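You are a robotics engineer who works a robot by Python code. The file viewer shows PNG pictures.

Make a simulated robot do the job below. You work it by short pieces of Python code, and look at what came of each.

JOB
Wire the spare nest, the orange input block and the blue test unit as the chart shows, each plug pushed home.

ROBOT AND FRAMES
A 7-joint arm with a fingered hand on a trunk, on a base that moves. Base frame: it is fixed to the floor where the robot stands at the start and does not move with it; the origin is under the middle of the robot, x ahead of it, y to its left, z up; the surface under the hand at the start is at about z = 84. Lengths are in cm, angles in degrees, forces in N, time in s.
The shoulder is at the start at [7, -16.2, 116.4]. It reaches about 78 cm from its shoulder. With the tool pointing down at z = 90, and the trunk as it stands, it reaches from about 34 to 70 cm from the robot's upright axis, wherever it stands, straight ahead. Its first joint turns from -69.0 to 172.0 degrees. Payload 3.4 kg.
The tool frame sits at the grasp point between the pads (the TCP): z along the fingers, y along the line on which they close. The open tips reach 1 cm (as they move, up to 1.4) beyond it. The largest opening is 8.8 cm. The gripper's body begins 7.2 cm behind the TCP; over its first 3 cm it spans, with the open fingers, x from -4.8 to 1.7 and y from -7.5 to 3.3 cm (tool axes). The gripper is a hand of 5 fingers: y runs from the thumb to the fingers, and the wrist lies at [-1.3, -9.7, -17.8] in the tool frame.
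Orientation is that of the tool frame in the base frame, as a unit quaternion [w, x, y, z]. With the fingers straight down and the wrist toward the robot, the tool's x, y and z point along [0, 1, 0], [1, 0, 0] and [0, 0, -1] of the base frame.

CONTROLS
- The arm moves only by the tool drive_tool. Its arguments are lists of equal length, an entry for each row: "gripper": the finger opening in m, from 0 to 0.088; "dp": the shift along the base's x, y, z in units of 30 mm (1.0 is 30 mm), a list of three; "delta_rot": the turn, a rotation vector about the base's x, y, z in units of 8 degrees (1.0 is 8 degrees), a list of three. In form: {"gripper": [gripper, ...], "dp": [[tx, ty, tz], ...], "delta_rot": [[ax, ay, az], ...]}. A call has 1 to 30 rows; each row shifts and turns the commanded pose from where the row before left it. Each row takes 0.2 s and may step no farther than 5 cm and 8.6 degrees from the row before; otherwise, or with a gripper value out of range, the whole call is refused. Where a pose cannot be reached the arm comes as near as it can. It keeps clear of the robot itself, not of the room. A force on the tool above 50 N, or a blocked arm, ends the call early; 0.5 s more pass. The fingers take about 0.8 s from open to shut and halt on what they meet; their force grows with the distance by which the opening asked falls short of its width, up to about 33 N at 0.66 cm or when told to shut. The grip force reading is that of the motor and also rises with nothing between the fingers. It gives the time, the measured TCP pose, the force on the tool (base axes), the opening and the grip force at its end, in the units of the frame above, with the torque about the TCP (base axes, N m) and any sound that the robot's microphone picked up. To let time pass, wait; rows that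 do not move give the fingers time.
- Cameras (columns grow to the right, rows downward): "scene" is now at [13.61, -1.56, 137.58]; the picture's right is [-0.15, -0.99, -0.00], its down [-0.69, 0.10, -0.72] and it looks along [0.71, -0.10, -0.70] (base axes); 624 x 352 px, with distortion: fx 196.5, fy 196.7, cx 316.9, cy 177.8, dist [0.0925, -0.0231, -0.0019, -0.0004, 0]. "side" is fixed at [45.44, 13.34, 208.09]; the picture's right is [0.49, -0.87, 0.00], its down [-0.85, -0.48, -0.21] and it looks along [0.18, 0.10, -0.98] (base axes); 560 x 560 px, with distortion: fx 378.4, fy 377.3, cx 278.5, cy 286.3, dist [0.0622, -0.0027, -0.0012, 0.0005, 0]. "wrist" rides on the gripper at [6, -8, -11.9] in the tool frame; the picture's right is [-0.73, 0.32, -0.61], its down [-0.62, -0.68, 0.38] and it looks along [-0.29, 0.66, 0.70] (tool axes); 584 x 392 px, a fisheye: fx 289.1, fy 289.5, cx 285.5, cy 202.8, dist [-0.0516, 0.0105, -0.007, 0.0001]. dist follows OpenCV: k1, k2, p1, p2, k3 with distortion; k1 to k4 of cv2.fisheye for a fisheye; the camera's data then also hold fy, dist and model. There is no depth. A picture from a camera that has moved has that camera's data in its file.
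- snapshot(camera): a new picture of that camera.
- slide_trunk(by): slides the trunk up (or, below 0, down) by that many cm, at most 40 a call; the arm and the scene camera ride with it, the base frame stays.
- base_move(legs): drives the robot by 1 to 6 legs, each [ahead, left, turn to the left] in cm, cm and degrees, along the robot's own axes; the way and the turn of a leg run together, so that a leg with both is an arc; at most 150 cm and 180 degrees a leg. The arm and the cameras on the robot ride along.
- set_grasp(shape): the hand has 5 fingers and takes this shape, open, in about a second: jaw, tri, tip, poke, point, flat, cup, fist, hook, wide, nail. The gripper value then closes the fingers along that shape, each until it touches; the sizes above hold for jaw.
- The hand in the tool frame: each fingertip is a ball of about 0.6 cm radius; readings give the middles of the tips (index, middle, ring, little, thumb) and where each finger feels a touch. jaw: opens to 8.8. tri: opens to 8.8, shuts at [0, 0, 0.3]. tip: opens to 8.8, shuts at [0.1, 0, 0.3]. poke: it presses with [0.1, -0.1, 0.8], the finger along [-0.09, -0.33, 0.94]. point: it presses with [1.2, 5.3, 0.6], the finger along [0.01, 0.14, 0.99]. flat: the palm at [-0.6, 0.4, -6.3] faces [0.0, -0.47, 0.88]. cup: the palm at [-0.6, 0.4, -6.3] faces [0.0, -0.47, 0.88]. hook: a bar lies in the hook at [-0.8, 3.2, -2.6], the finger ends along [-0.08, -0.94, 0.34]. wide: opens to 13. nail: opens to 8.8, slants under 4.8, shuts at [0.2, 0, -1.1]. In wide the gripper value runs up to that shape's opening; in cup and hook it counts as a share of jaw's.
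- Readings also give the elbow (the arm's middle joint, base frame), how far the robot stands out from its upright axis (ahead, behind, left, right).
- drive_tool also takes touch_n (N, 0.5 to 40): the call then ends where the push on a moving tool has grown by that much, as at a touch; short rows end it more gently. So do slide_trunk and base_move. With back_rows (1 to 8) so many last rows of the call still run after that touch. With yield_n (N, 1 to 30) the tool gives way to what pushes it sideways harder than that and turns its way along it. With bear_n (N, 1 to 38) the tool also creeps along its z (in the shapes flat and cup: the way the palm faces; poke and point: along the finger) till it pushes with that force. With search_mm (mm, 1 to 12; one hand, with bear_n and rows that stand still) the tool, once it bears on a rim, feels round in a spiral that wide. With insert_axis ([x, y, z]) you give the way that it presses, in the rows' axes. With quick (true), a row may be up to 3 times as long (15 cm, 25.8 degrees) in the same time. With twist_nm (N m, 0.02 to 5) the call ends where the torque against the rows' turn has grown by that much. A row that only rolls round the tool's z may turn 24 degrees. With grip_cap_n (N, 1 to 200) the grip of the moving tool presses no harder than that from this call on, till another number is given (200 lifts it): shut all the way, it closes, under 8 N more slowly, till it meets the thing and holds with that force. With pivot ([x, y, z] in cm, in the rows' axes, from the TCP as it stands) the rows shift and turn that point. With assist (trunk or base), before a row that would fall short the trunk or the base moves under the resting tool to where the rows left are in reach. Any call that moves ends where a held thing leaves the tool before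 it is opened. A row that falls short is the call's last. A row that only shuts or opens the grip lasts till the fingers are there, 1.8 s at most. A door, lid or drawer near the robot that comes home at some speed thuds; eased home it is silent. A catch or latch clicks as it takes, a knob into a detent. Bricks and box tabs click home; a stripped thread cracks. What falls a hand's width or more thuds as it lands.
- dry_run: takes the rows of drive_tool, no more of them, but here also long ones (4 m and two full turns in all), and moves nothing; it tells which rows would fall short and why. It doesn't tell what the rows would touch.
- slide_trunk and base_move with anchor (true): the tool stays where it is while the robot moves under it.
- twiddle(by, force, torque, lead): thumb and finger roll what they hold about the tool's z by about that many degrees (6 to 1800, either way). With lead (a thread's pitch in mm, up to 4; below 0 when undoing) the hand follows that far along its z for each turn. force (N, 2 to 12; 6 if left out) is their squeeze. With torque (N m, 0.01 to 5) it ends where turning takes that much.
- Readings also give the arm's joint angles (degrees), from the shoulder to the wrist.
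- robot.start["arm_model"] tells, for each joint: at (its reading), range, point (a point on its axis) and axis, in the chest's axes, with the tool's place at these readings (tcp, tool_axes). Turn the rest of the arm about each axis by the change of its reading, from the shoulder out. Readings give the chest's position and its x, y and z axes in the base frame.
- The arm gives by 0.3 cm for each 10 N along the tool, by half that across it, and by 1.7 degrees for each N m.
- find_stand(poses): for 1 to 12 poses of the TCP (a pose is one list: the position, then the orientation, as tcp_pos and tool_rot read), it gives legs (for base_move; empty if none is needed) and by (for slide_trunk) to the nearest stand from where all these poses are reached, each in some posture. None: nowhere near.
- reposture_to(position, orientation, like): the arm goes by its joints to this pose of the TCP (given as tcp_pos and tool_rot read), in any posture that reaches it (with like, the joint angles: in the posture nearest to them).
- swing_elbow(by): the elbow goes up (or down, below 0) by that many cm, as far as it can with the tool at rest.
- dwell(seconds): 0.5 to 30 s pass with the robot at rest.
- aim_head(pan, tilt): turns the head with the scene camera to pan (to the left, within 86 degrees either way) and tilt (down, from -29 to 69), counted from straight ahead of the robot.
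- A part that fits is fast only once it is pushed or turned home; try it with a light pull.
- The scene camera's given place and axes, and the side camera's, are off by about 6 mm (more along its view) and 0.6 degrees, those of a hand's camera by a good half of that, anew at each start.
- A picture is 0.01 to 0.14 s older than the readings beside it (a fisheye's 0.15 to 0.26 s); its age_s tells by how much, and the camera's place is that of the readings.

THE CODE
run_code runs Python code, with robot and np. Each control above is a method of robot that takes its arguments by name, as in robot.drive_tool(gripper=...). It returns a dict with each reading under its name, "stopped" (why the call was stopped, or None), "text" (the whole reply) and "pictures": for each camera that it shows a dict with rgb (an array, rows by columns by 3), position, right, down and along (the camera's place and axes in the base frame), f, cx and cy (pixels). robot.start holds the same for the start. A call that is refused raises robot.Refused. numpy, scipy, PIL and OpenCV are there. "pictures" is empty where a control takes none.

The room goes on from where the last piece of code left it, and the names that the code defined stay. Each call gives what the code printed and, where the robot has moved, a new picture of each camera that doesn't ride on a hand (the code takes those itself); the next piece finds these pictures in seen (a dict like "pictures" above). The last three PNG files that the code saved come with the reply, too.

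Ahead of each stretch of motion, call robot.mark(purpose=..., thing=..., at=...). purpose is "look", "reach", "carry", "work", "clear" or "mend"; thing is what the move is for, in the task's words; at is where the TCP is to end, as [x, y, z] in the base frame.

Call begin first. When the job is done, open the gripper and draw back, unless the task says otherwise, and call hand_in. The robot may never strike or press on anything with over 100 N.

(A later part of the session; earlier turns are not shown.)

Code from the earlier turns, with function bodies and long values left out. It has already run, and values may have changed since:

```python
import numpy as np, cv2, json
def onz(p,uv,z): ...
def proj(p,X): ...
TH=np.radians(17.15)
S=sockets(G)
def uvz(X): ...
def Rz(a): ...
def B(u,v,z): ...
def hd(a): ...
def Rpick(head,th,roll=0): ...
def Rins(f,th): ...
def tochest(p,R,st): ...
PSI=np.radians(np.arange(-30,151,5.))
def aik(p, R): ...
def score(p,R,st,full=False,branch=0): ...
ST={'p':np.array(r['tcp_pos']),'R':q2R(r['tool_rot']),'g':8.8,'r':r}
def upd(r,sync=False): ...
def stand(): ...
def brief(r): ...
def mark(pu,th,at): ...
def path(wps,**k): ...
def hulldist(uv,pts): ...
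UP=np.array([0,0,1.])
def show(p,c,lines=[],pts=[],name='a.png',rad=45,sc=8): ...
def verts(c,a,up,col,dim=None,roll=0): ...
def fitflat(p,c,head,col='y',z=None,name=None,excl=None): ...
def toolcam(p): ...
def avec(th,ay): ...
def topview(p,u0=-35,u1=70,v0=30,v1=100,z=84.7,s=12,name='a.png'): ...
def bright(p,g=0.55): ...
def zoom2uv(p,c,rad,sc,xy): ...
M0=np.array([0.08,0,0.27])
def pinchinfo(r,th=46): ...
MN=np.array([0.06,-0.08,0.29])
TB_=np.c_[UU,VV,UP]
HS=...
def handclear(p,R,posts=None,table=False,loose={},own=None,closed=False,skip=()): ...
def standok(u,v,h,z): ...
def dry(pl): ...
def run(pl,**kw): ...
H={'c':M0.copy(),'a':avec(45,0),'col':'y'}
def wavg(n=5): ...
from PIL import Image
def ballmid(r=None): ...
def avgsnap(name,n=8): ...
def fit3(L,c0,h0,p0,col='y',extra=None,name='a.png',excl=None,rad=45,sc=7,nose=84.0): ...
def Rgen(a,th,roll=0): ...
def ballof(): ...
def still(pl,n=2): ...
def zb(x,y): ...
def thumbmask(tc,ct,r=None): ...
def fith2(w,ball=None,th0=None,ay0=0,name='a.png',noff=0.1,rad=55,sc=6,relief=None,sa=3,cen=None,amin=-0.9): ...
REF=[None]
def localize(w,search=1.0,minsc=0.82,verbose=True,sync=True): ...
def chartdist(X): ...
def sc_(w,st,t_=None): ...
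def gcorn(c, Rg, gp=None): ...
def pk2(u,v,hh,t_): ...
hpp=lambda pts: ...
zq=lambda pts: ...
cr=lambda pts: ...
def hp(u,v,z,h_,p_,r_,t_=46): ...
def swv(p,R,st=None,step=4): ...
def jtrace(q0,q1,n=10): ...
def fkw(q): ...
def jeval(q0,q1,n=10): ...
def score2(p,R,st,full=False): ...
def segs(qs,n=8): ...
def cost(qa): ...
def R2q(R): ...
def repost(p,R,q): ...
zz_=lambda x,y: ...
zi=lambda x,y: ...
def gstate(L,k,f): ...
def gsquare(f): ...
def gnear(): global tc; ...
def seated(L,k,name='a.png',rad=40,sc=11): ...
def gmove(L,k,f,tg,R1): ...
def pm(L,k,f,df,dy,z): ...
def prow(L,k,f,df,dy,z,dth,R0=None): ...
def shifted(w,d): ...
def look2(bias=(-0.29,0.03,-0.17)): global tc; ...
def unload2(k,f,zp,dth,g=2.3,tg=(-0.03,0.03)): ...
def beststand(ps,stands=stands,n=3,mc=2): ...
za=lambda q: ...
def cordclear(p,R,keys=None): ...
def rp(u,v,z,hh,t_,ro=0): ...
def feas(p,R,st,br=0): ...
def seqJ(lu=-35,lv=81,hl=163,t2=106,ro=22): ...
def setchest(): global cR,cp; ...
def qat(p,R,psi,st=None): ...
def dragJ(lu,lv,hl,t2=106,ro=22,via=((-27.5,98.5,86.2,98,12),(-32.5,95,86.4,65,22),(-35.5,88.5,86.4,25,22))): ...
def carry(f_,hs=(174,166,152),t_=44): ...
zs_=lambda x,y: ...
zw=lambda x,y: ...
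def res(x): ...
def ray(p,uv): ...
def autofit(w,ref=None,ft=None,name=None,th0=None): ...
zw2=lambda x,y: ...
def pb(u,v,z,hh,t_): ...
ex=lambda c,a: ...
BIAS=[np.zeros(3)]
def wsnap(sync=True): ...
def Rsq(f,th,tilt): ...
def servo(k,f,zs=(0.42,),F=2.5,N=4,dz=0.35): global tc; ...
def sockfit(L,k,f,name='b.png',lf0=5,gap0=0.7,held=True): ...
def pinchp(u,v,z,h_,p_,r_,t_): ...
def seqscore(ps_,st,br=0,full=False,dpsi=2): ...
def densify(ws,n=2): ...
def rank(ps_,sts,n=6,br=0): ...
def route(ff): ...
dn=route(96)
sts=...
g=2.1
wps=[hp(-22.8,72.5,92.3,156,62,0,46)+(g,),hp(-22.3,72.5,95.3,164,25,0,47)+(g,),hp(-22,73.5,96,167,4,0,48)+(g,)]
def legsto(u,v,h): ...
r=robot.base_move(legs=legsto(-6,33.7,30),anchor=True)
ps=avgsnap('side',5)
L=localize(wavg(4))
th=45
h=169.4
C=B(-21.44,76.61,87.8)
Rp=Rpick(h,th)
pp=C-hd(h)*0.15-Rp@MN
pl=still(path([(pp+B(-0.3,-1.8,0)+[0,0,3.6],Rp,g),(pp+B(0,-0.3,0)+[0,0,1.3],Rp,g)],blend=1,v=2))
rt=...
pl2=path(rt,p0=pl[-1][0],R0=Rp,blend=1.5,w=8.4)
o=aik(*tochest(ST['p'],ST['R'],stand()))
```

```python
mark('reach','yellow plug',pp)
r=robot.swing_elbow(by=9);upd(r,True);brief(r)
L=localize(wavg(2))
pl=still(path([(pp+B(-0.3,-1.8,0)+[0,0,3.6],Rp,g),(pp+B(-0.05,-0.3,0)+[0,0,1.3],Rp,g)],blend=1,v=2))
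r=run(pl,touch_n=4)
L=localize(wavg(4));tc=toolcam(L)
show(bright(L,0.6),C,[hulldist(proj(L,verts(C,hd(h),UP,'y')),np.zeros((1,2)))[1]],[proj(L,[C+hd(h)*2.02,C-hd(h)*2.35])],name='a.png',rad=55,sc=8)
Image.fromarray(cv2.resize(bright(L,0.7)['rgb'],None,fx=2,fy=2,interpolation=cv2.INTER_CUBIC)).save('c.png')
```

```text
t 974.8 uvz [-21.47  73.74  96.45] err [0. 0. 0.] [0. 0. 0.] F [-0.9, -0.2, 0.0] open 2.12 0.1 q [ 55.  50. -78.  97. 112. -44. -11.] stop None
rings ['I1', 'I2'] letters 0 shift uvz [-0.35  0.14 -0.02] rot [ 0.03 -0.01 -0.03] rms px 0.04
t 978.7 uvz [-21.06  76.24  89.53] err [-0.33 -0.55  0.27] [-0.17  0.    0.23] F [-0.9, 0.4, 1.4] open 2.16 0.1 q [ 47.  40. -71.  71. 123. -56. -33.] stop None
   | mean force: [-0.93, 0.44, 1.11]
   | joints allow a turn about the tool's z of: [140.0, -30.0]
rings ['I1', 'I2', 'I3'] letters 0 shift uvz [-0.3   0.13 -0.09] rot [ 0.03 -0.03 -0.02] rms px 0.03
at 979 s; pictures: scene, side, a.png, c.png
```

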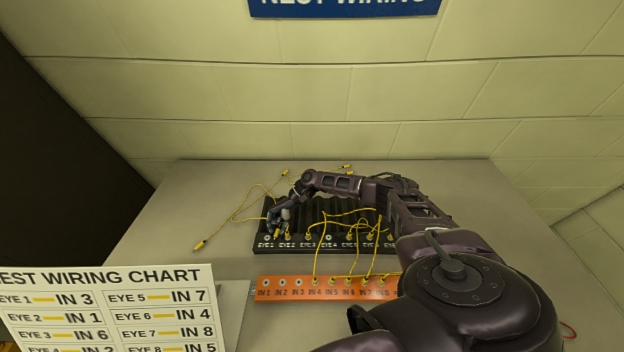

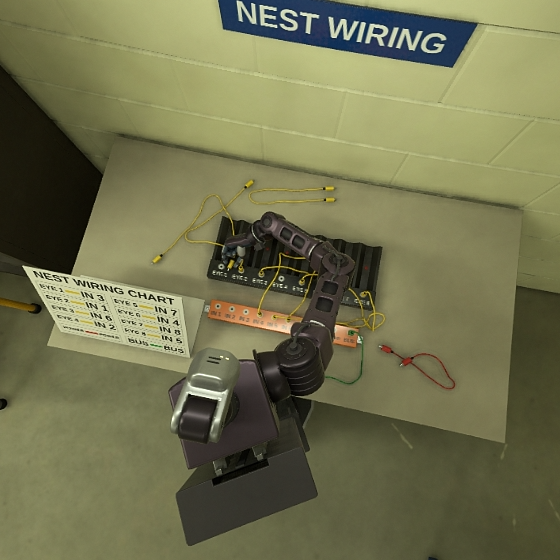

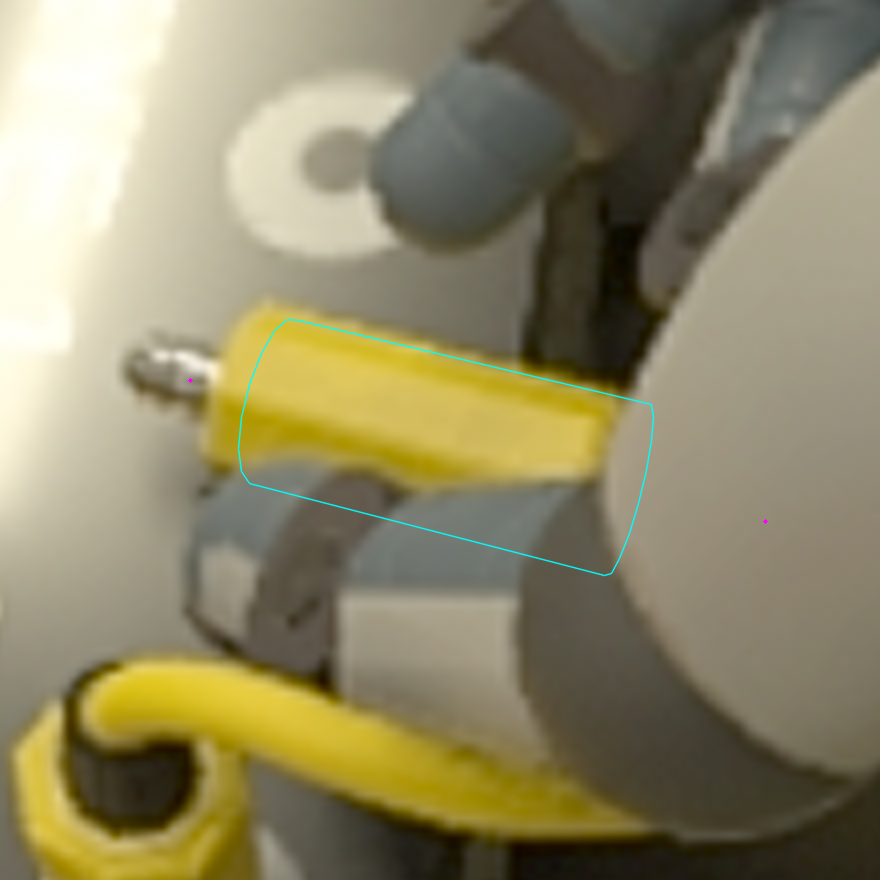

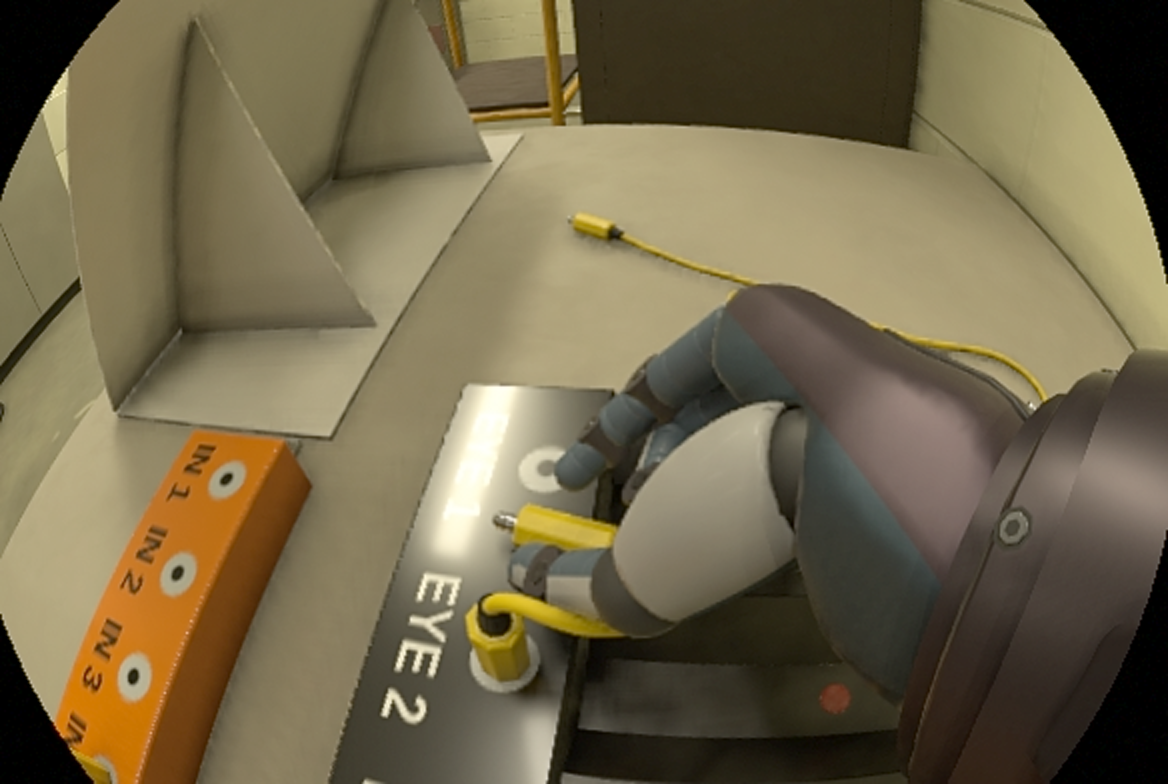

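```python
za=lambda x,y:zoom2uv(L,C,55,8,(x,y))
e1=onz(L,za(336,162),87.16)[0];off=S['E1']-e1;print('ring offset',uvz(off))
bw=za(153,368);ex=lambda c,a:list((proj(L,c+a*2.02)[0]-bw)/0.4)+[np.degrees(np.arcsin(a[2]))/1.5,(c[2]-87.8)/0.03]
c,a,x=fit3(L,C+hd(h)*0.3,h,0,extra=ex,nose=None,name='a.png',excl=lambda ct:thumbmask(tc,ct)&(ct[:,0]<za(560,400)[0]))
print('pinch rel plug',uvz(L['t']+L['Rt']@ballmid()-c))
```

```text
ring offset [0.01 0.05 0.  ]
centre [-21.54  76.34  87.8 ] head 170.9 pitch 1.0 W 1.30 cost 2.5
pinch rel plug [ 0.15 -0.03  1.36]
at 979 s; pictures: a.png
```

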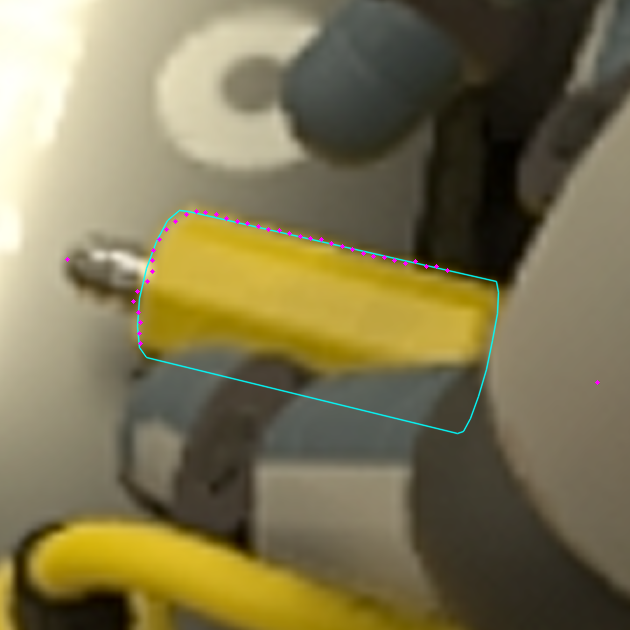

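```python
C,h=c.copy(),float(x[3]);Rp=Rpick(h,th);pp=C-hd(h)*0.25-Rp@np.array([0.06,-0.08,0.3])
r=run([(pp+[0,0,0.7],Rp,g),(pp+[0,0,0.25],Rp,g),(pp+[0,0,0.05],Rp,g),(pp+[0,0,0.05],Rp,g)]);print(r['fingertips'][0],r['fingertips'][4])
L=localize(wavg(2));print('pinch rel plug',uvz(L['t']+L['Rt']@ballmid()-C))
d=L['t']+L['Rt']@np.array([0.06,-0.08,0.3])-(C-hd(h)*0.25);d[2]=0;p1=ST['p']-d
r=run([(p1,Rp,g)]+[(p1,Rp,0)]*3,bear_n=4.5,insert_axis=[0,0,-1],grip_cap_n=3.7);pinchinfo(r,th)
L=localize(wavg(3));tc=toolcam(L);print('pinch rel plug',uvz(L['t']+L['Rt']@ballmid()-C))
show(bright(tc,0.7),M0+avec(46,0)*1.2,[],[],'b.png',rad=55,sc=8)
```

```text
t 979.7 uvz [-21.29  76.95  88.38] err [ 0.17 -0.22  0.36] [ 0.25  0.18 -0.25] F [0.9, 0.3, 8.4] open 2.16 0.2 q [ 46.  37. -70.  64. 124. -59. -38.] stop None
   | touch: [[-0.44, 1.64, 0.84], -, -, -, [-0.35, -1.93, 0.99]]
   | joints allow a turn about the tool's z of: [140.0, -20.0]
[-0.04, 1.64, 0.27] [0.12, -1.66, 0.19]
rings ['I1', 'I2', 'I3'] letters 0 shift uvz [-0.24  0.14 -0.1 ] rot [ 0.03 -0.03 -0.02] rms px 0.03
pinch rel plug [-0.05  0.56  0.29]
t 981.1 uvz [-21.25  76.57  88.27] err [-0.19 -0.37  0.04] [-0.15  0.3   0.29] F [0.9, 0.1, 4.6] open 0.87 3.0 q [ 46.  37. -70.  65. 124. -59. -37.] stop None
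   | mean force: [0.38, 0.2, 4.85]
   | touch: [[0.04, 0.86, 0.5], -, -, -, [-0.1, -0.82, 0.62]]
   | joints allow a turn about the tool's z of: [140.0, -20.0]
   index centre f 0.11 y 1.05 a -0.01 contact-centre f 0.08 y -0.19 a 0.14
   thumb centre f 0.03 y -1.17 a 0.06 contact-centre f 0.35 y 0.35 a 0.06
rings ['I1', 'I2', 'I3'] letters 0 shift uvz [-0.39  0.21 -0.07] rot [ 0.04 -0.02 -0.02] rms px 0.03
pinch rel plug [0.01 0.19 0.2 ]
at 981 s; pictures: scene, side, b.png
```

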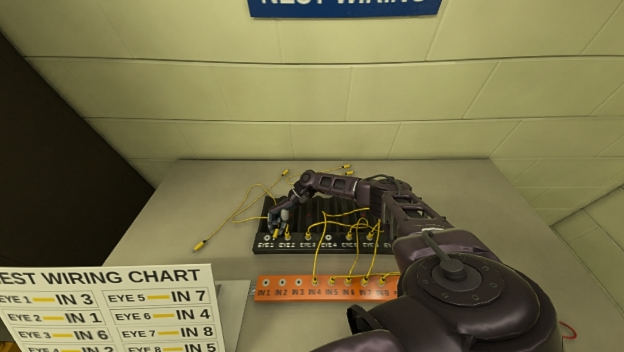

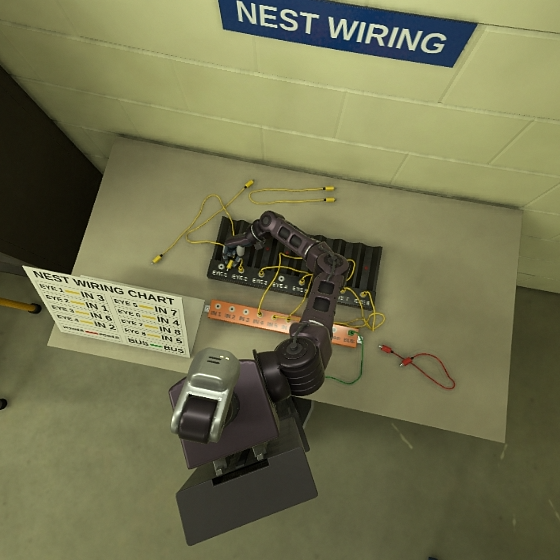

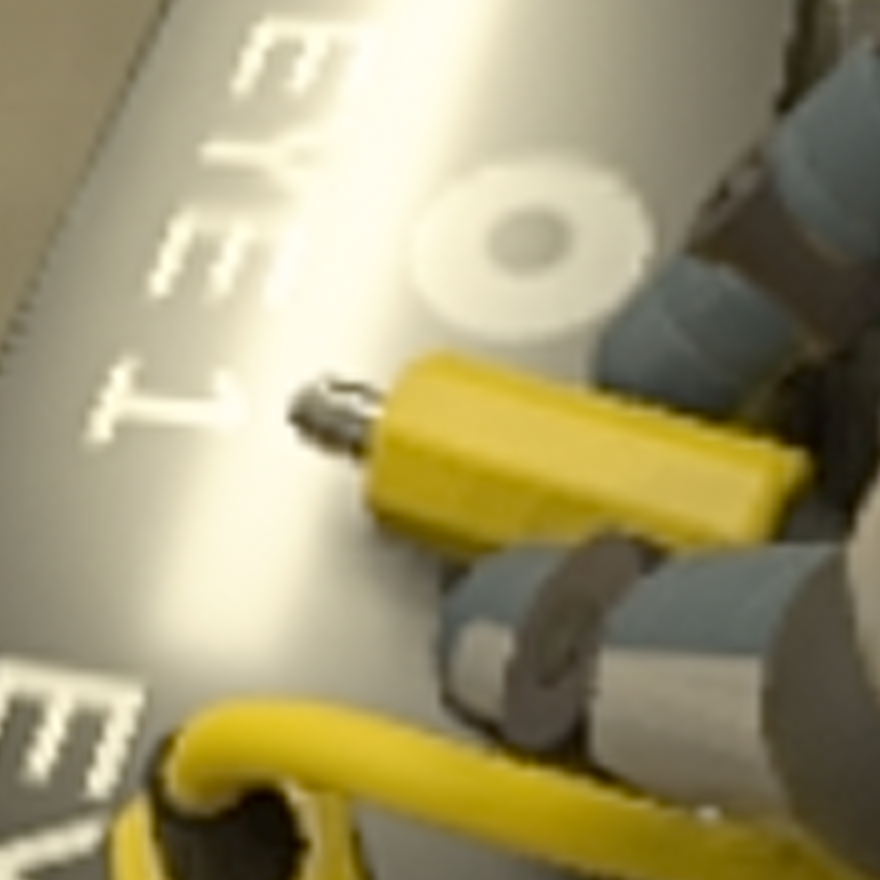

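```python
mark('carry','yellow plug to EYE1',S['E1']+[0,0,3])
r=run([(ST['p']+B(-0.1,-0.3,0)+[0,0,0.6],ST['R'],0)]*3,grip_cap_n=3.9);pinchinfo(r,th)
L=localize(wavg(2));tc=toolcam(L)
show(bright(tc,0.8),M0+avec(46,0)*1.2,[],[],'b.png',rad=55,sc=8)
```

```text
t 981.8 uvz [-21.32  76.17  88.78] err [-0.23 -0.42 -0.03] [-0.24 -0.19 -0.14] F [0.5, 0.7, -0.1] open 0.63 3.2 q [ 46.  38. -71.  68. 123. -58. -36.] stop None
   | mean force: [-0.03, 0.03, -0.16]
   | touch: [[0.12, 0.84, 0.38], -, -, -, [-0.03, -0.61, 0.32]]
   | joints allow a turn about the tool's z of: [140.0, -30.0]
   index centre f 0.03 y 1.20 a 0.08 contact-centre f 0.02 y -0.36 a 0.02
   thumb centre f 0.14 y -1.12 a -0.06 contact-centre f -0.03 y 0.51 a 0.01
rings ['I1', 'I2', 'I3'] letters 0 shift uvz [-0.28  0.23 -0.13] rot [ 0.06 -0.03  0.01] rms px 0.06
at 982 s; pictures: scene, side, b.png
```

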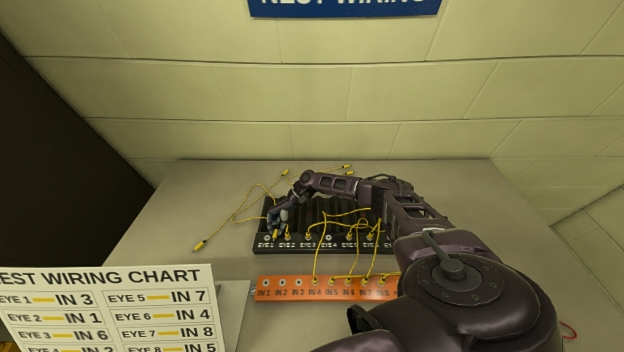

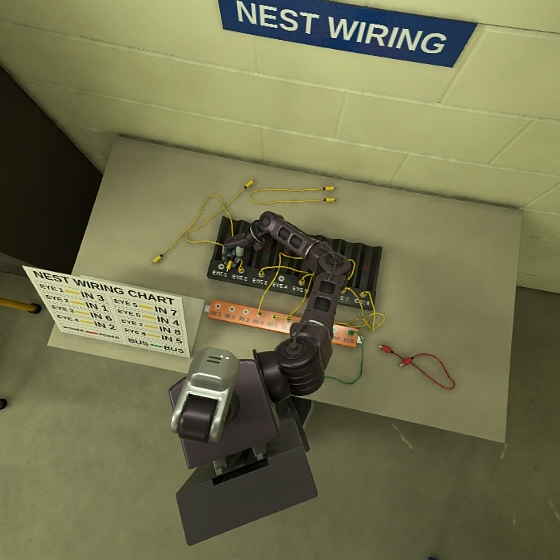

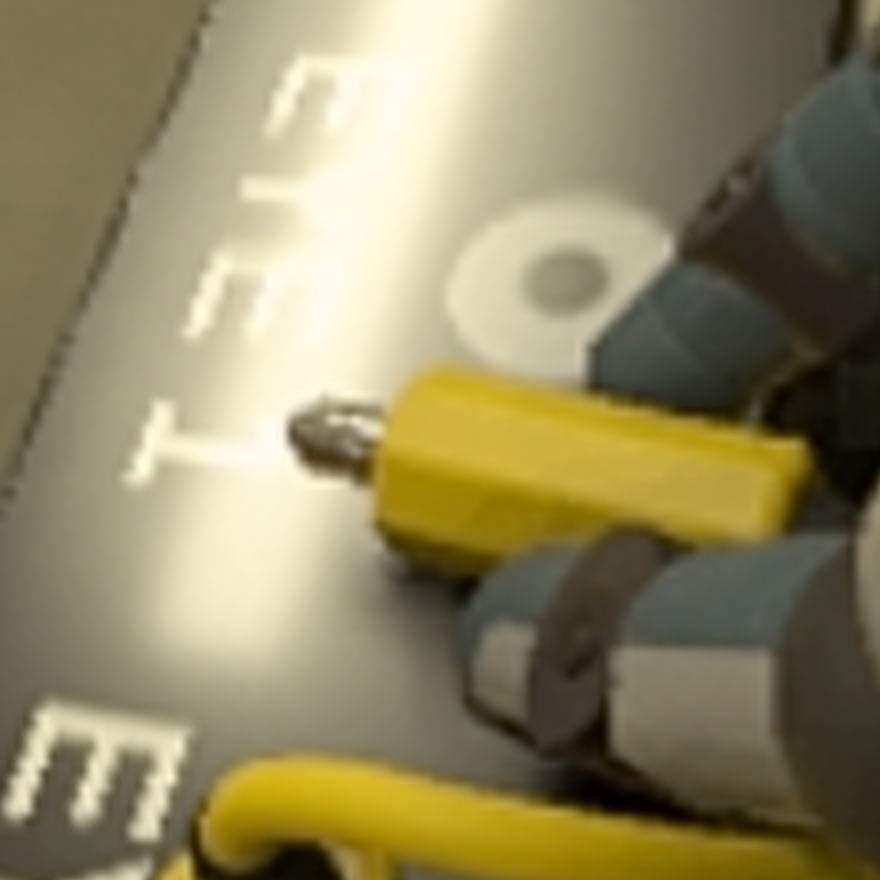

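```python
H['c']=ballmid()+avec(45,0)*0.2;H['a']=avec(45,0);x=fith2(L,ball=zb(324,433),th0=45,ay0=0,name=None,noff=0.05,sa=4);Href=(H['c'].copy(),H['a'].copy())
k,f,th='E1',98,44;Rh=Rins(f,th);ph=S[k]+[0,0,1.2]-Rh@ballof()
wps=[hp(*q)+(0,) for q in ((-22.5,74.5,90,172,16,12,45),(-23.6,74,91.6,175,42,47,45),(-24.3,74.6,91.6,180,68,80,44))]+[(ph+[0,0,0.3],Rh,0),(ph,Rh,0)]
pl=still(path(wps,blend=1.5,w=8.4),1);print(len(pl),[round(float((p+R@ballof())[2]-87.16),1) for p,R,_ in pl],min(handclear(p,R,closed=True) for p,R,_ in pl[1:]))
assert abs(x[3]-45)<9 and dry(pl)
REF[0]=None;BIAS[0]=B(-0.28,0.2,0)+[0,0,-0.12];SV=[]
r=run(pl,grip_cap_n=4.2)
L=servo(k,f,F=2.0,N=4.5)
for i,(w_,r_) in enumerate(SV[-2:]): autofit(w_,ft=r_['fingertips'],name='bc'[i]+'.png')
```

```text
in hand c [0.08 0.02 0.48] theta 46.3 ay -2.7 W 1.32 cost 3.9 along 0.13
20 [1.3, 1.5, 1.9, 2.2, 2.3, 2.4, 2.6, 2.7, 2.9, 2.8, 2.7, 2.6, 2.5, 2.4, 2.2, 1.9, 1.7, 1.6, 1.2, 1.2] (0.9, 'tip/8')
t 986.9 uvz [-23.96  74.87  91.05] err [-0.2  -0.38  0.28] [-0.02  0.02 -0.12] F [-0.1, 0.2, -0.8] open 0.51 2.9 q [  48.   36.  -67.   77.  115.  -74. -151.] stop None
   | touch: [[0.07, 0.69, 0.52], -, -, -, [-0.15, -0.66, 0.4]]
   | joints allow a turn about the tool's z of: [170.0, -180.0]
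rings ['I3'] letters 0 shift uvz [ 0.17  0.   -0.06] rot [ 0.01 -0.02  0.05] rms px 0.05
fit bad 137.05676549997597 [19.79 -0.12  0.15 -0.   -0.    1.35]
at 987 s; pictures: scene, side, b.png
```

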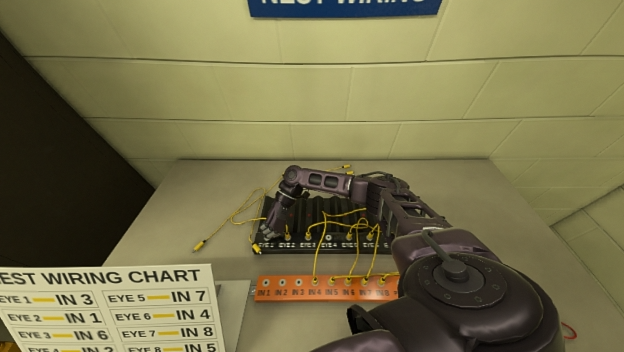

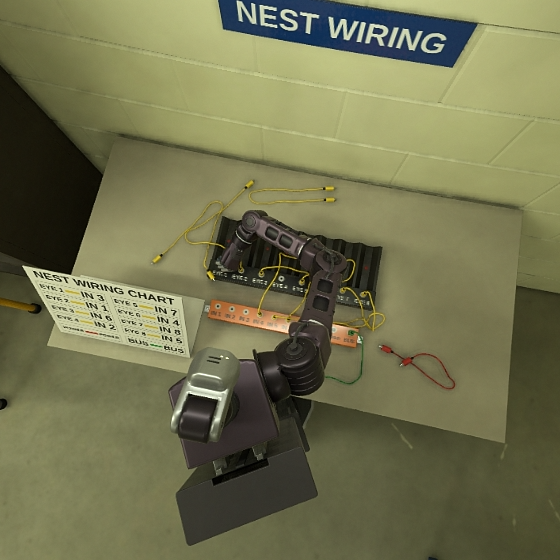

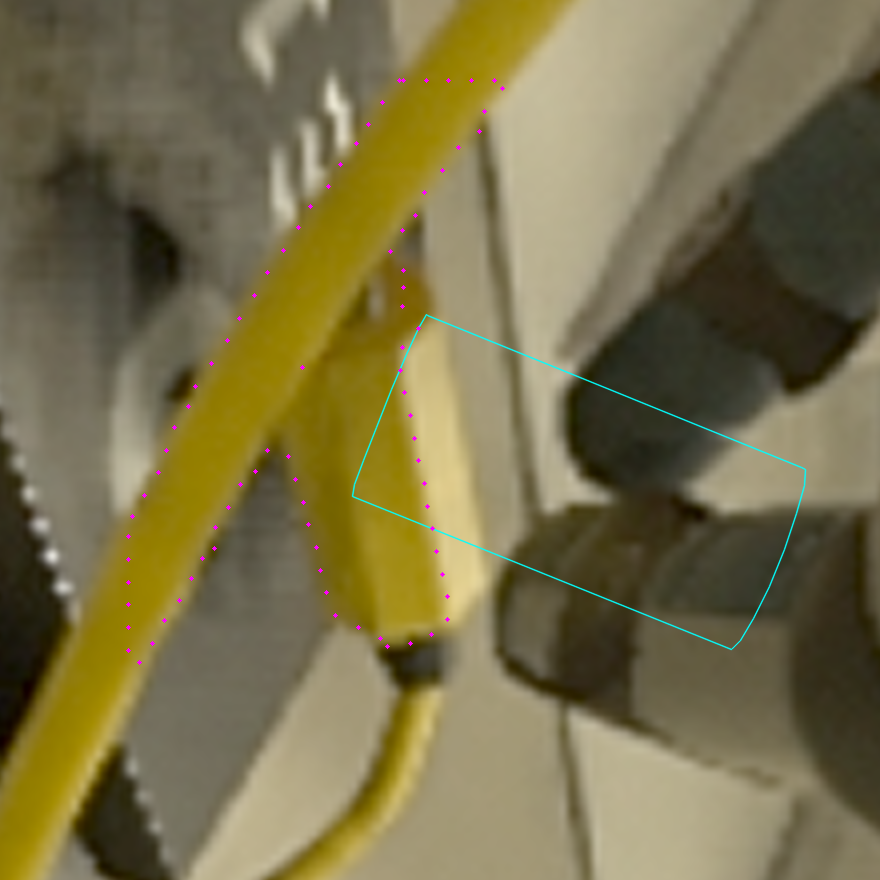

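```python
ps=avgsnap('side',8);pc=avgsnap('scene',8)
topview(ps,u0=-55,u1=0,v0=62,v1=113,z=86.5,s=18,name='a.png')
REF[0]=None;L=localize(wavg(5));Image.fromarray(cv2.resize(bright(L,0.7)['rgb'],None,fx=2,fy=2,interpolation=cv2.INTER_CUBIC)).save('c.png')
show(bright(pc,0.8),B(-28,82,87),name='b.png',rad=55,sc=8)
```

```text
rings ['I3'] letters 0 shift uvz [ 0.17  0.   -0.06] rot [ 0.01 -0.02  0.04] rms px 0.05
at 987 s; pictures: a.png, c.png, b.png
```

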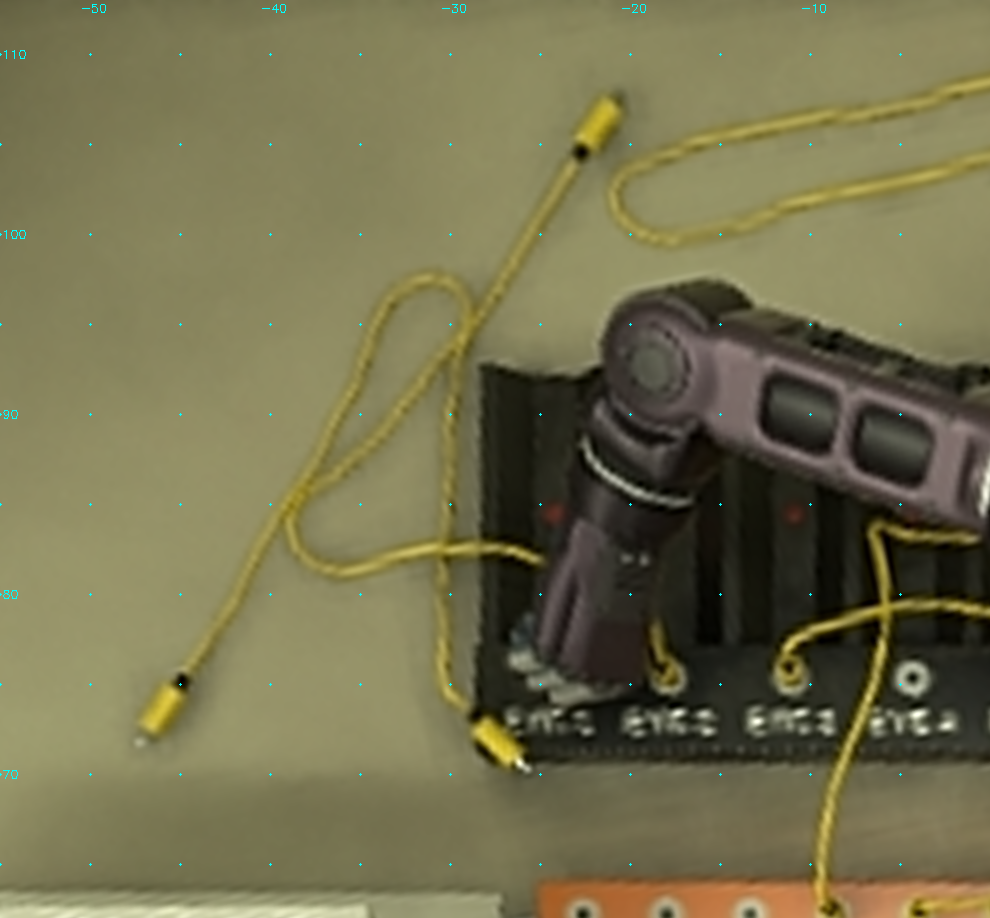

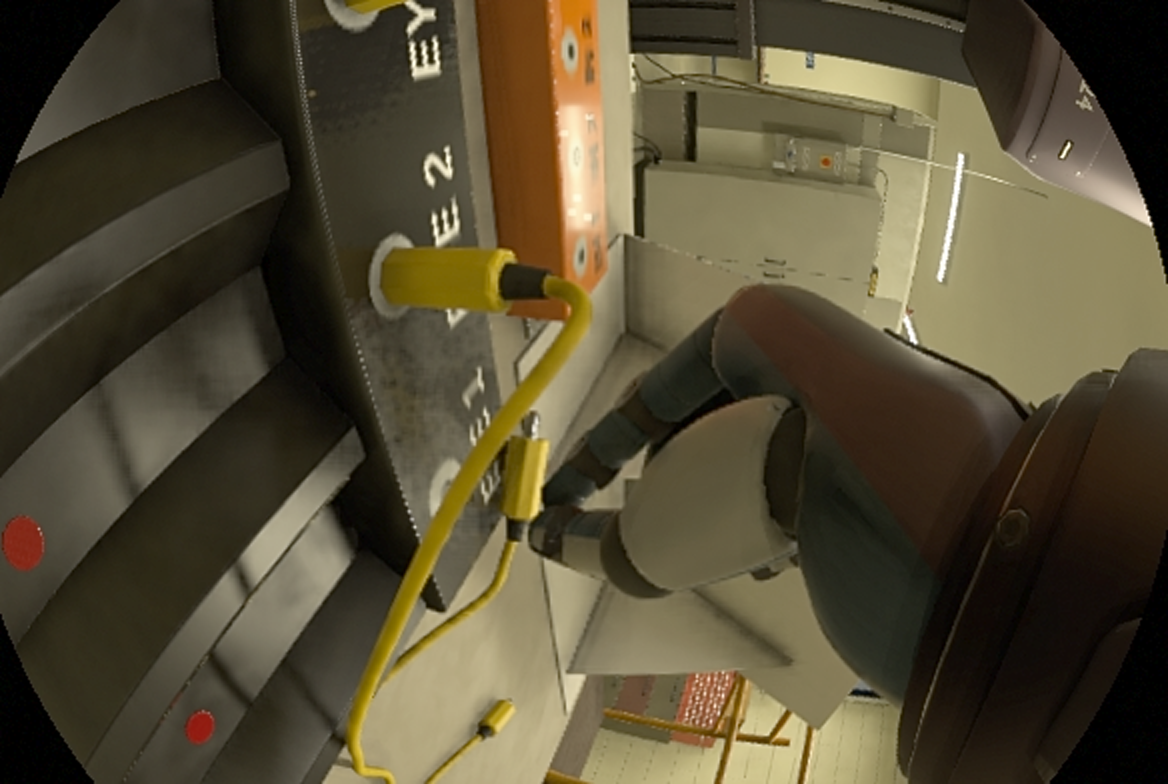

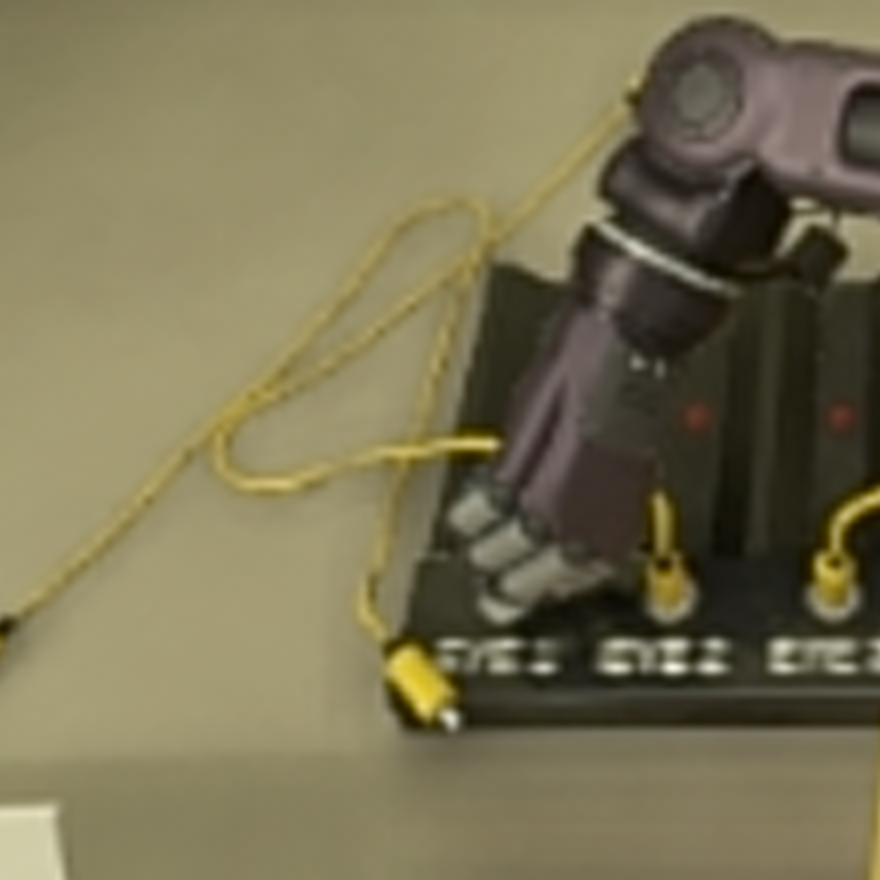

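```python
import linecache,re
ks=sorted([int(k_[4:]) for k_ in linecache.cache if re.fullmatch(r'code\d+',k_)]);print(len(ks),ks[:5],ks[-3:])
out=[]
for n in ks:
    t=''.join(linecache.cache['code%d'%n][2]);caps=re.findall(r'(?:grip_cap_n|cap)=([\d.]+)',t);mk=re.findall(r"mark\('(\w+)'",t);sg=re.findall(r"set_grasp\(shape='(\w+)'",t)
    if (caps or sg) and n<330: out.append('%d:%s%s[%s]'%(n,''.join(m[0] for m in mk),sg or '',','.join(caps)))
print(' '.join(out)[:9000])
```

```text
545 [0, 1, 2, 3, 4] [542, 543, 544]
8:['tip'][] 28:[8] 31:c[10] 39:[14] 40:[18] 44:w[16] 46:w[8] 51:[10] 53:w[14] 54:[19] 55:w[12] 60:c[10] 61:[5] 62:c[4.5] 65:[9] 66:[1.5] 67:[4] 68:[5] 71:w[5] 72:[13] 73:[18] 74:wc[11] 85:c[5] 100:[6] 110:[6] 111:[13] 112:[18] 118:r[6] 121:c[5] 135:[4] 137:[4] 148:[4] 149:c[3] 151:w[4] 154:[4] 155:[5] 156:[13,18] 157:[18] 158:w[8] 161:[18] 166:[4.5] 169:r[3] 174:[13,18] 175:m[3] 178:w[3.5,4] 182:wr[8] 187:m[3.3] 192:[4] 206:m[3.5] 223:m[5] 242:r[3.3] 251:m[4] 252:w[4.5] 254:m[4] 255:w[5] 257:[8] 261:r[3.3] 274:[3.5] 279:[4.2] 281:[8] 285:[3.3] 291:c[4] 295:[4.5] 296:[4.5] 298:[8] 310:c[3.6] 312:[3.8] 318:m[4]
at 987 s; pictures: none, as the robot has not moved
```

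```python
c0=B(-27.2,71.6,87.85);C_,h_,e=fitflat(ps,c0,228,'y',name='a.png');print(uvz(C_),h_,e)
show(bright(L,0.6),c0,[hulldist(proj(L,verts(C_,hd(h_),UP,'y')),np.zeros((1,2)))[1],proj(L,[S['E2']+0.9*hd(a_) for a_ in range(0,361,15)])],[proj(L,[C_+hd(h_)*2.02,C_-hd(h_)*2.35])],name='b.png',rad=45,sc=10)
st=stand();aK=hd(h_)
for t_ in (55,62,70,78,86):
    print(t_,[(ro,round(float(score(C_-Rgen(aK,t_,ro)@M0,Rgen(aK,t_,ro),st)))) for ro in (-10,0,10,20,30)])
ins=densify([hp(-18,61,87.7,155,0,0,42),hp(-15.5,61.5,90.5,150,42,0,43),hp(-13.3,62.15,90.5,148,90,0,44),hp(-13.3,62.15,88.3,148,90,0,44)],3)
sts=[(u,v,h2,z) for u in range(-30,16,5) for v in (5,10,15,20,25) for h2 in (0,15,30,45,60) for z in (112,120,128) if standok(u,v,h2,z)]
for x_ in rank(ins,sts,8): print(x_)
```

```text
[-27.08  71.61  87.85] 222.4511560914991 0.39150308169325243
55 [(-10, -38), (0, -6), (10, 1), (20, 4), (30, 3)]
62 [(-10, 1), (0, 8), (10, 12), (20, 13), (30, 11)]
70 [(-10, 14), (0, 20), (10, 22), (20, 20), (30, 17)]
78 [(-10, 23), (0, 23), (10, 23), (20, 22), (30, 21)]
86 [(-10, 23), (0, 23), (10, 23), (20, 23), (30, 22)]
(17.2, (-10, 10, 60, 128), 11.8)
(16.6, (-20, 15, 30, 128), 11.8)
(16.3, (-15, 10, 45, 128), 11.8)
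(15.6, (-20, 15, 15, 128), 11.8)
(15.0, (-30, 20, 15, 128), 11.8)
(14.5, (-15, 10, 30, 128), 11.8)
(14.4, (-25, 15, 30, 128), 11.8)
(13.8, (-15, 10, 60, 128), 11.8)
at 987 s; pictures: a.png, b.png
```

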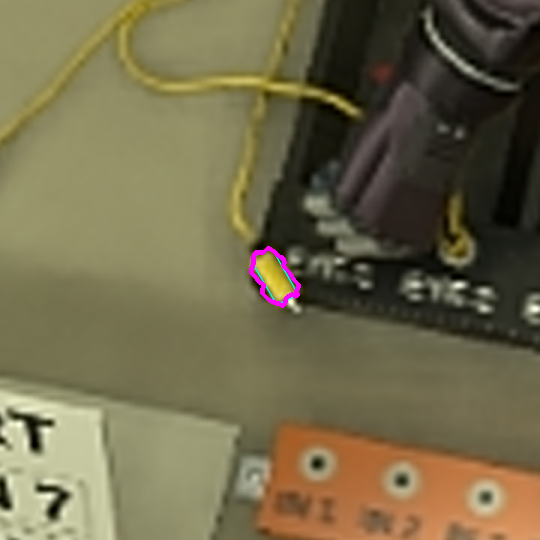

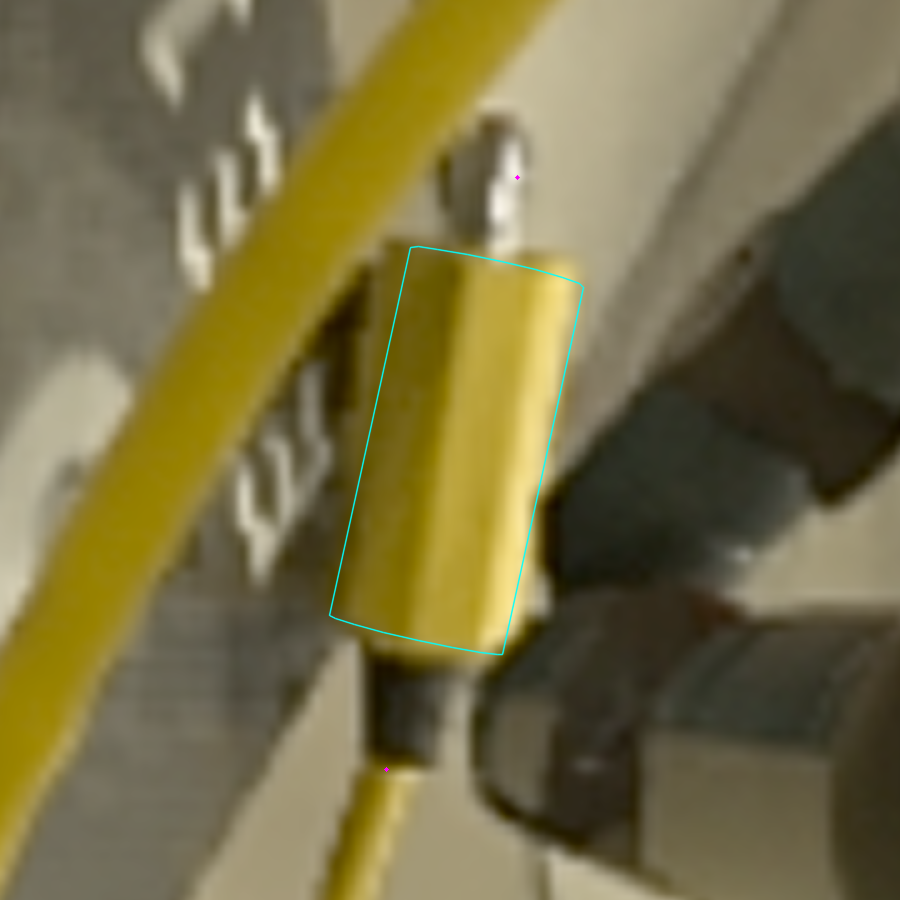

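```python
def seqK(tp_,ff): return densify([hp(-27,71.6,87.8,225,0,-5,tp_),hp(-27,66.5,88.5,205,0,0,tp_),hp(-22,62,87.9,185,0,0,62),hp(-19,61,87.7,170,0,0,44),hp(-17,61,89.5,158,18,0,44),hp(-15,61.5,90.5,ff+182,48,0,44),hp(-13.3,62.15,90.5,ff+180,90,0,44),hp(-13.3,62.15,88.3,ff+180,90,0,44)],2)
sts=[(u,v,h2,z) for u in range(-35,6,5) for v in (12,15,18,21,24,27) for h2 in (0,15,30,45,60) for z in (112,118,124,130) if standok(u,v,h2,z)];print(len(sts))
for tp_ in (72,85): print(tp_,rank(seqK(tp_,-30),sts,6))
print('here',seqscore(seqK(66,-30)[:7],stand(),full=True))
e1=densify([hp(-46,73.5,84.7,140,0,0,46),hp(-36,68,87.5,160,0,0,46),hp(-22,68.5,90,160,5,0,45),hp(-23.6,73,91.2,155,50,0,44),hp(-24.5,75.2,89,155,90,0,44)],2)
print('K1-E1',[(s_,round(seqscore(e1,s_))) for s_ in ((-10,10,60,128),(-20,15,30,128),(-15,10,45,128),(-30,20,15,128),(-25,15,30,128),(-25,18,30,124),(-20,18,30,124),(-20,15,45,124))])
```

```text
1052
72 [(15.0, (-35, 27, 15, 130), 9.0), (13.8, (-30, 24, 30, 130), 9.0), (13.0, (-25, 21, 45, 130), 9.0), (11.0, (-20, 18, 60, 130), 7.8), (11.0, (-30, 21, 30, 130), 7.5), (10.1, (-35, 27, 30, 130), 9.0)]
85 [(16.5, (-10, 15, 60, 130), 7.4), (15.3, (-35, 27, 15, 130), 7.4), (14.4, (-20, 18, 45, 130), 7.4), (13.9, (-15, 15, 60, 130), 7.4), (13.8, (-30, 24, 30, 130), 7.4), (13.0, (-25, 21, 45, 130), 7.4)]
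here (17.375278890625715, [(120, [76, 11, -122, 55, 143, -64, -75]), (110, [73, 20, -113, 70, 133, -54, -60]), (105, [70, 26, -109, 82, 125, -43, -47]), (105, [69, 34, -110, 95, 116, -32, -32]), (105, [66, 40, -112, 105, 99, -22, -10]), (105, [62, 45, -111, 104, 117, -19, -23]), (105, [58, 48, -110, 103, 139, -19, -39])])
K1-E1 [((-10, 10, 60, 128), -99), ((-20, 15, 30, 128), -99), ((-15, 10, 45, 128), -99), ((-30, 20, 15, 128), -99), ((-25, 15, 30, 128), -99), ((-25, 18, 30, 124), 14), ((-20, 18, 30, 124), -3), ((-20, 15, 45, 124), 5)]
at 987 s; pictures: none, as the robot has not moved
```

```python
sts=[(u,v,h2,z) for u in (-33,-30,-27,-24) for v in (21,23,25,27) for h2 in (20,28,36,44) for z in (125,128.4) if standok(u,v,h2,z)]
sq=seqK(70,-30);res=sorted(((round(min(seqscore(sq,s_),seqscore(e1,s_)),1),s_) for s_ in sts),reverse=True)[:8];print(res)
stN=[s_ for m,s_ in res if s_[3]>128][0];print(stN,seqscore(sq,stN,full=True))
th=70;h=225;C=B(-27.0,71.6,87.8);Rp=Rgen(hd(h),th,5);pp=C-Rp@MN;phv=pp-Rp@np.array([0,0.3,4.5])
wps=[hp(-25,73.5,93.5,180,72,85,46)+(g,),hp(-26,72.5,95,190,35,45,52)+(g,),(phv+[0,0,1.0],Rp,g),(phv,Rp,g)]
pl=path(wps,blend=2,w=8.4);print(len(pl),dry(pl),[(i,cordclear(p,R)) for i,(p,R,_) in enumerate(pl) if cordclear(p,R)],min(handclear(p,R) for p,R,_ in pl))
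for s_ in np.linspace(0,1,5):
    sx=tuple(np.array(stand())*(1-s_)+np.array(stN)*s_);fe=feas(phv,Rp,sx);print(np.round(sx),fe[0],fe[-1])
```

```text
[(12.2, (-33, 25, 28, 128.4)), (11.7, (-30, 23, 36, 128.4)), (11.4, (-27, 21, 44, 128.4)), (11.4, (-33, 25, 20, 128.4)), (11.3, (-30, 23, 28, 128.4)), (11.2, (-33, 23, 28, 128.4)), (10.6, (-27, 21, 36, 128.4)), (10.6, (-30, 21, 36, 128.4))]
(-33, 25, 28, 128.4) (12.18942097657174, [(120, [81, 47, -128, 70, 137, -67, -100]), (110, [74, 56, -116, 79, 132, -64, -89]), (100, [60, 64, -97, 88, 125, -61, -78]), (100, [51, 70, -90, 91, 127, -58, -74]), (100, [33, 76, -75, 94, 128, -55, -70]), (100, [24, 74, -66, 87, 135, -61, -70]), (100, [16, 73, -59, 80, 141, -67, -68]), (90, [-23, 72, -13, 92, 128, -61, -60]), (80, [-44, 64, 15, 102, 114, -57, -52]), (70, [-51, 53, 29, 115, 93, -54, -45]), (60, [-53, 40, 35, 125, 73, -54, -43]), (50, [-53, 25, 34, 133, 50, -48, -49]), (40, [-53, 10, 30, 134, 34, -33, -64]), (40, [-53, 10, 29, 132, 34, -30, -64]), (40, [-52, 10, 27, 129, 33, -28, -64])])
17 True [(0, [('J', 'tmcp', -0.8)]), (1, [('J', 'tmcp', -0.4)]), (2, [('J', 'tmcp', 0.2)])] (3.1, 'ttip/2')
[ -6.  34.  30. 128.] (85, [66, 18, -85, 63, 108, -77, -59]) (135, [88, 9, -135, 63, 159, -57, -80])
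[-13.  32.  30. 128.] (85, [64, 29, -85, 72, 108, -78, -62]) (135, [91, 19, -138, 72, 157, -55, -85])
[-19.  29.  29. 128.] (90, [67, 39, -90, 77, 113, -77, -68]) (135, [94, 27, -142, 77, 156, -56, -91])
[-26.  27.  29. 128.] (95, [70, 46, -96, 77, 117, -78, -77]) (130, [93, 37, -141, 77, 150, -61, -95])
[-33.  25.  28. 128.] (105, [77, 51, -110, 73, 126, -77, -90]) (130, [94, 43, -143, 73, 149, -66, -103])
at 987 s; pictures: scene, side
```

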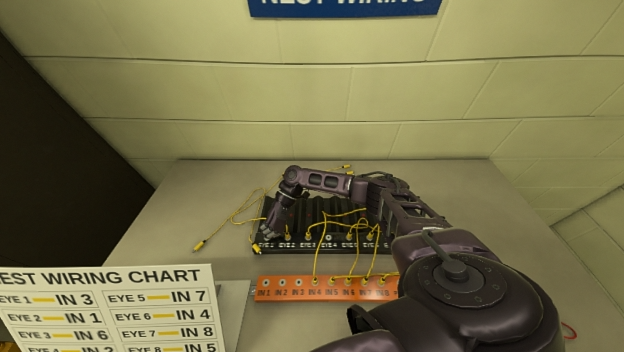

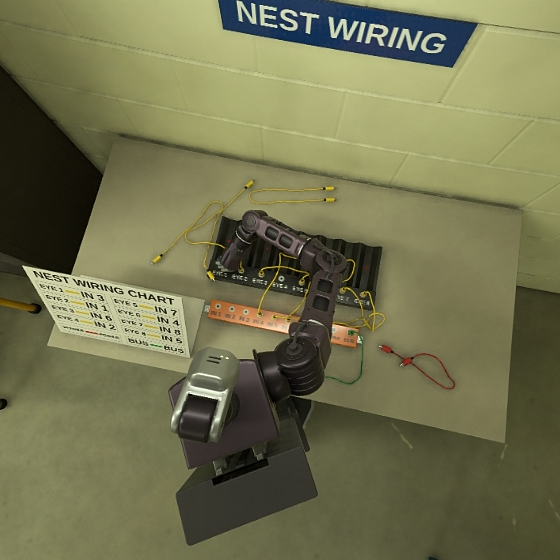

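```python
mark('mend','yellow plug that slipped onto the corner of the nest',phv);r=run(pl)
r=robot.base_move(legs=legsto(-30.5,23.3,33),anchor=True);upd(r,True);brief(r);print(np.round(stand(),1))
REF[0]=None;BIAS[0]=B(-0.25,0.15,0)+[0,0,-0.1];L=localize(wavg(4));tc=toolcam(L)
show(bright(L,0.7),C,[hulldist(proj(L,verts(C,hd(h),UP,'y')),np.zeros((1,2)))[1],proj(L,[S['E1']+0.9*hd(a_) for a_ in range(0,361,15)])],[proj(L,[C+hd(h)*2.02,C-hd(h)*2.35])],name='a.png',rad=55,sc=8)
Image.fromarray(cv2.resize(bright(L,0.7)['rgb'],None,fx=2,fy=2,interpolation=cv2.INTER_CUBIC)).save('c.png')
```

```text
t 991.4 uvz [-28.2   72.33  92.38] err [-0.29 -0.21  0.1 ] [ 0.22 -0.37 -0.26] F [0.1, -0.5, -0.2] open 1.89 0.0 q [ 70.  18. -93.  66. 114. -72. -59.] stop None
   | joints allow a turn about the tool's z of: [170.0, -20.0]
t 997.5 uvz [-28.82  72.35  92.31] err [0. 0. 0.] [0. 0. 0.] F [-0.3, -0.7, -0.3] open 1.89 0.0 q [ 68.  56. -94.  73. 118. -82. -86.] stop None
[-30.6  23.3  33.6 128.2]
rings ['I1', 'I2', 'I3'] letters 0 shift uvz [ 0.12 -0.17  0.13] rot [-0.04  0.03 -0.01] rms px 0.03
at 997 s; pictures: scene, side, a.png, c.png
```

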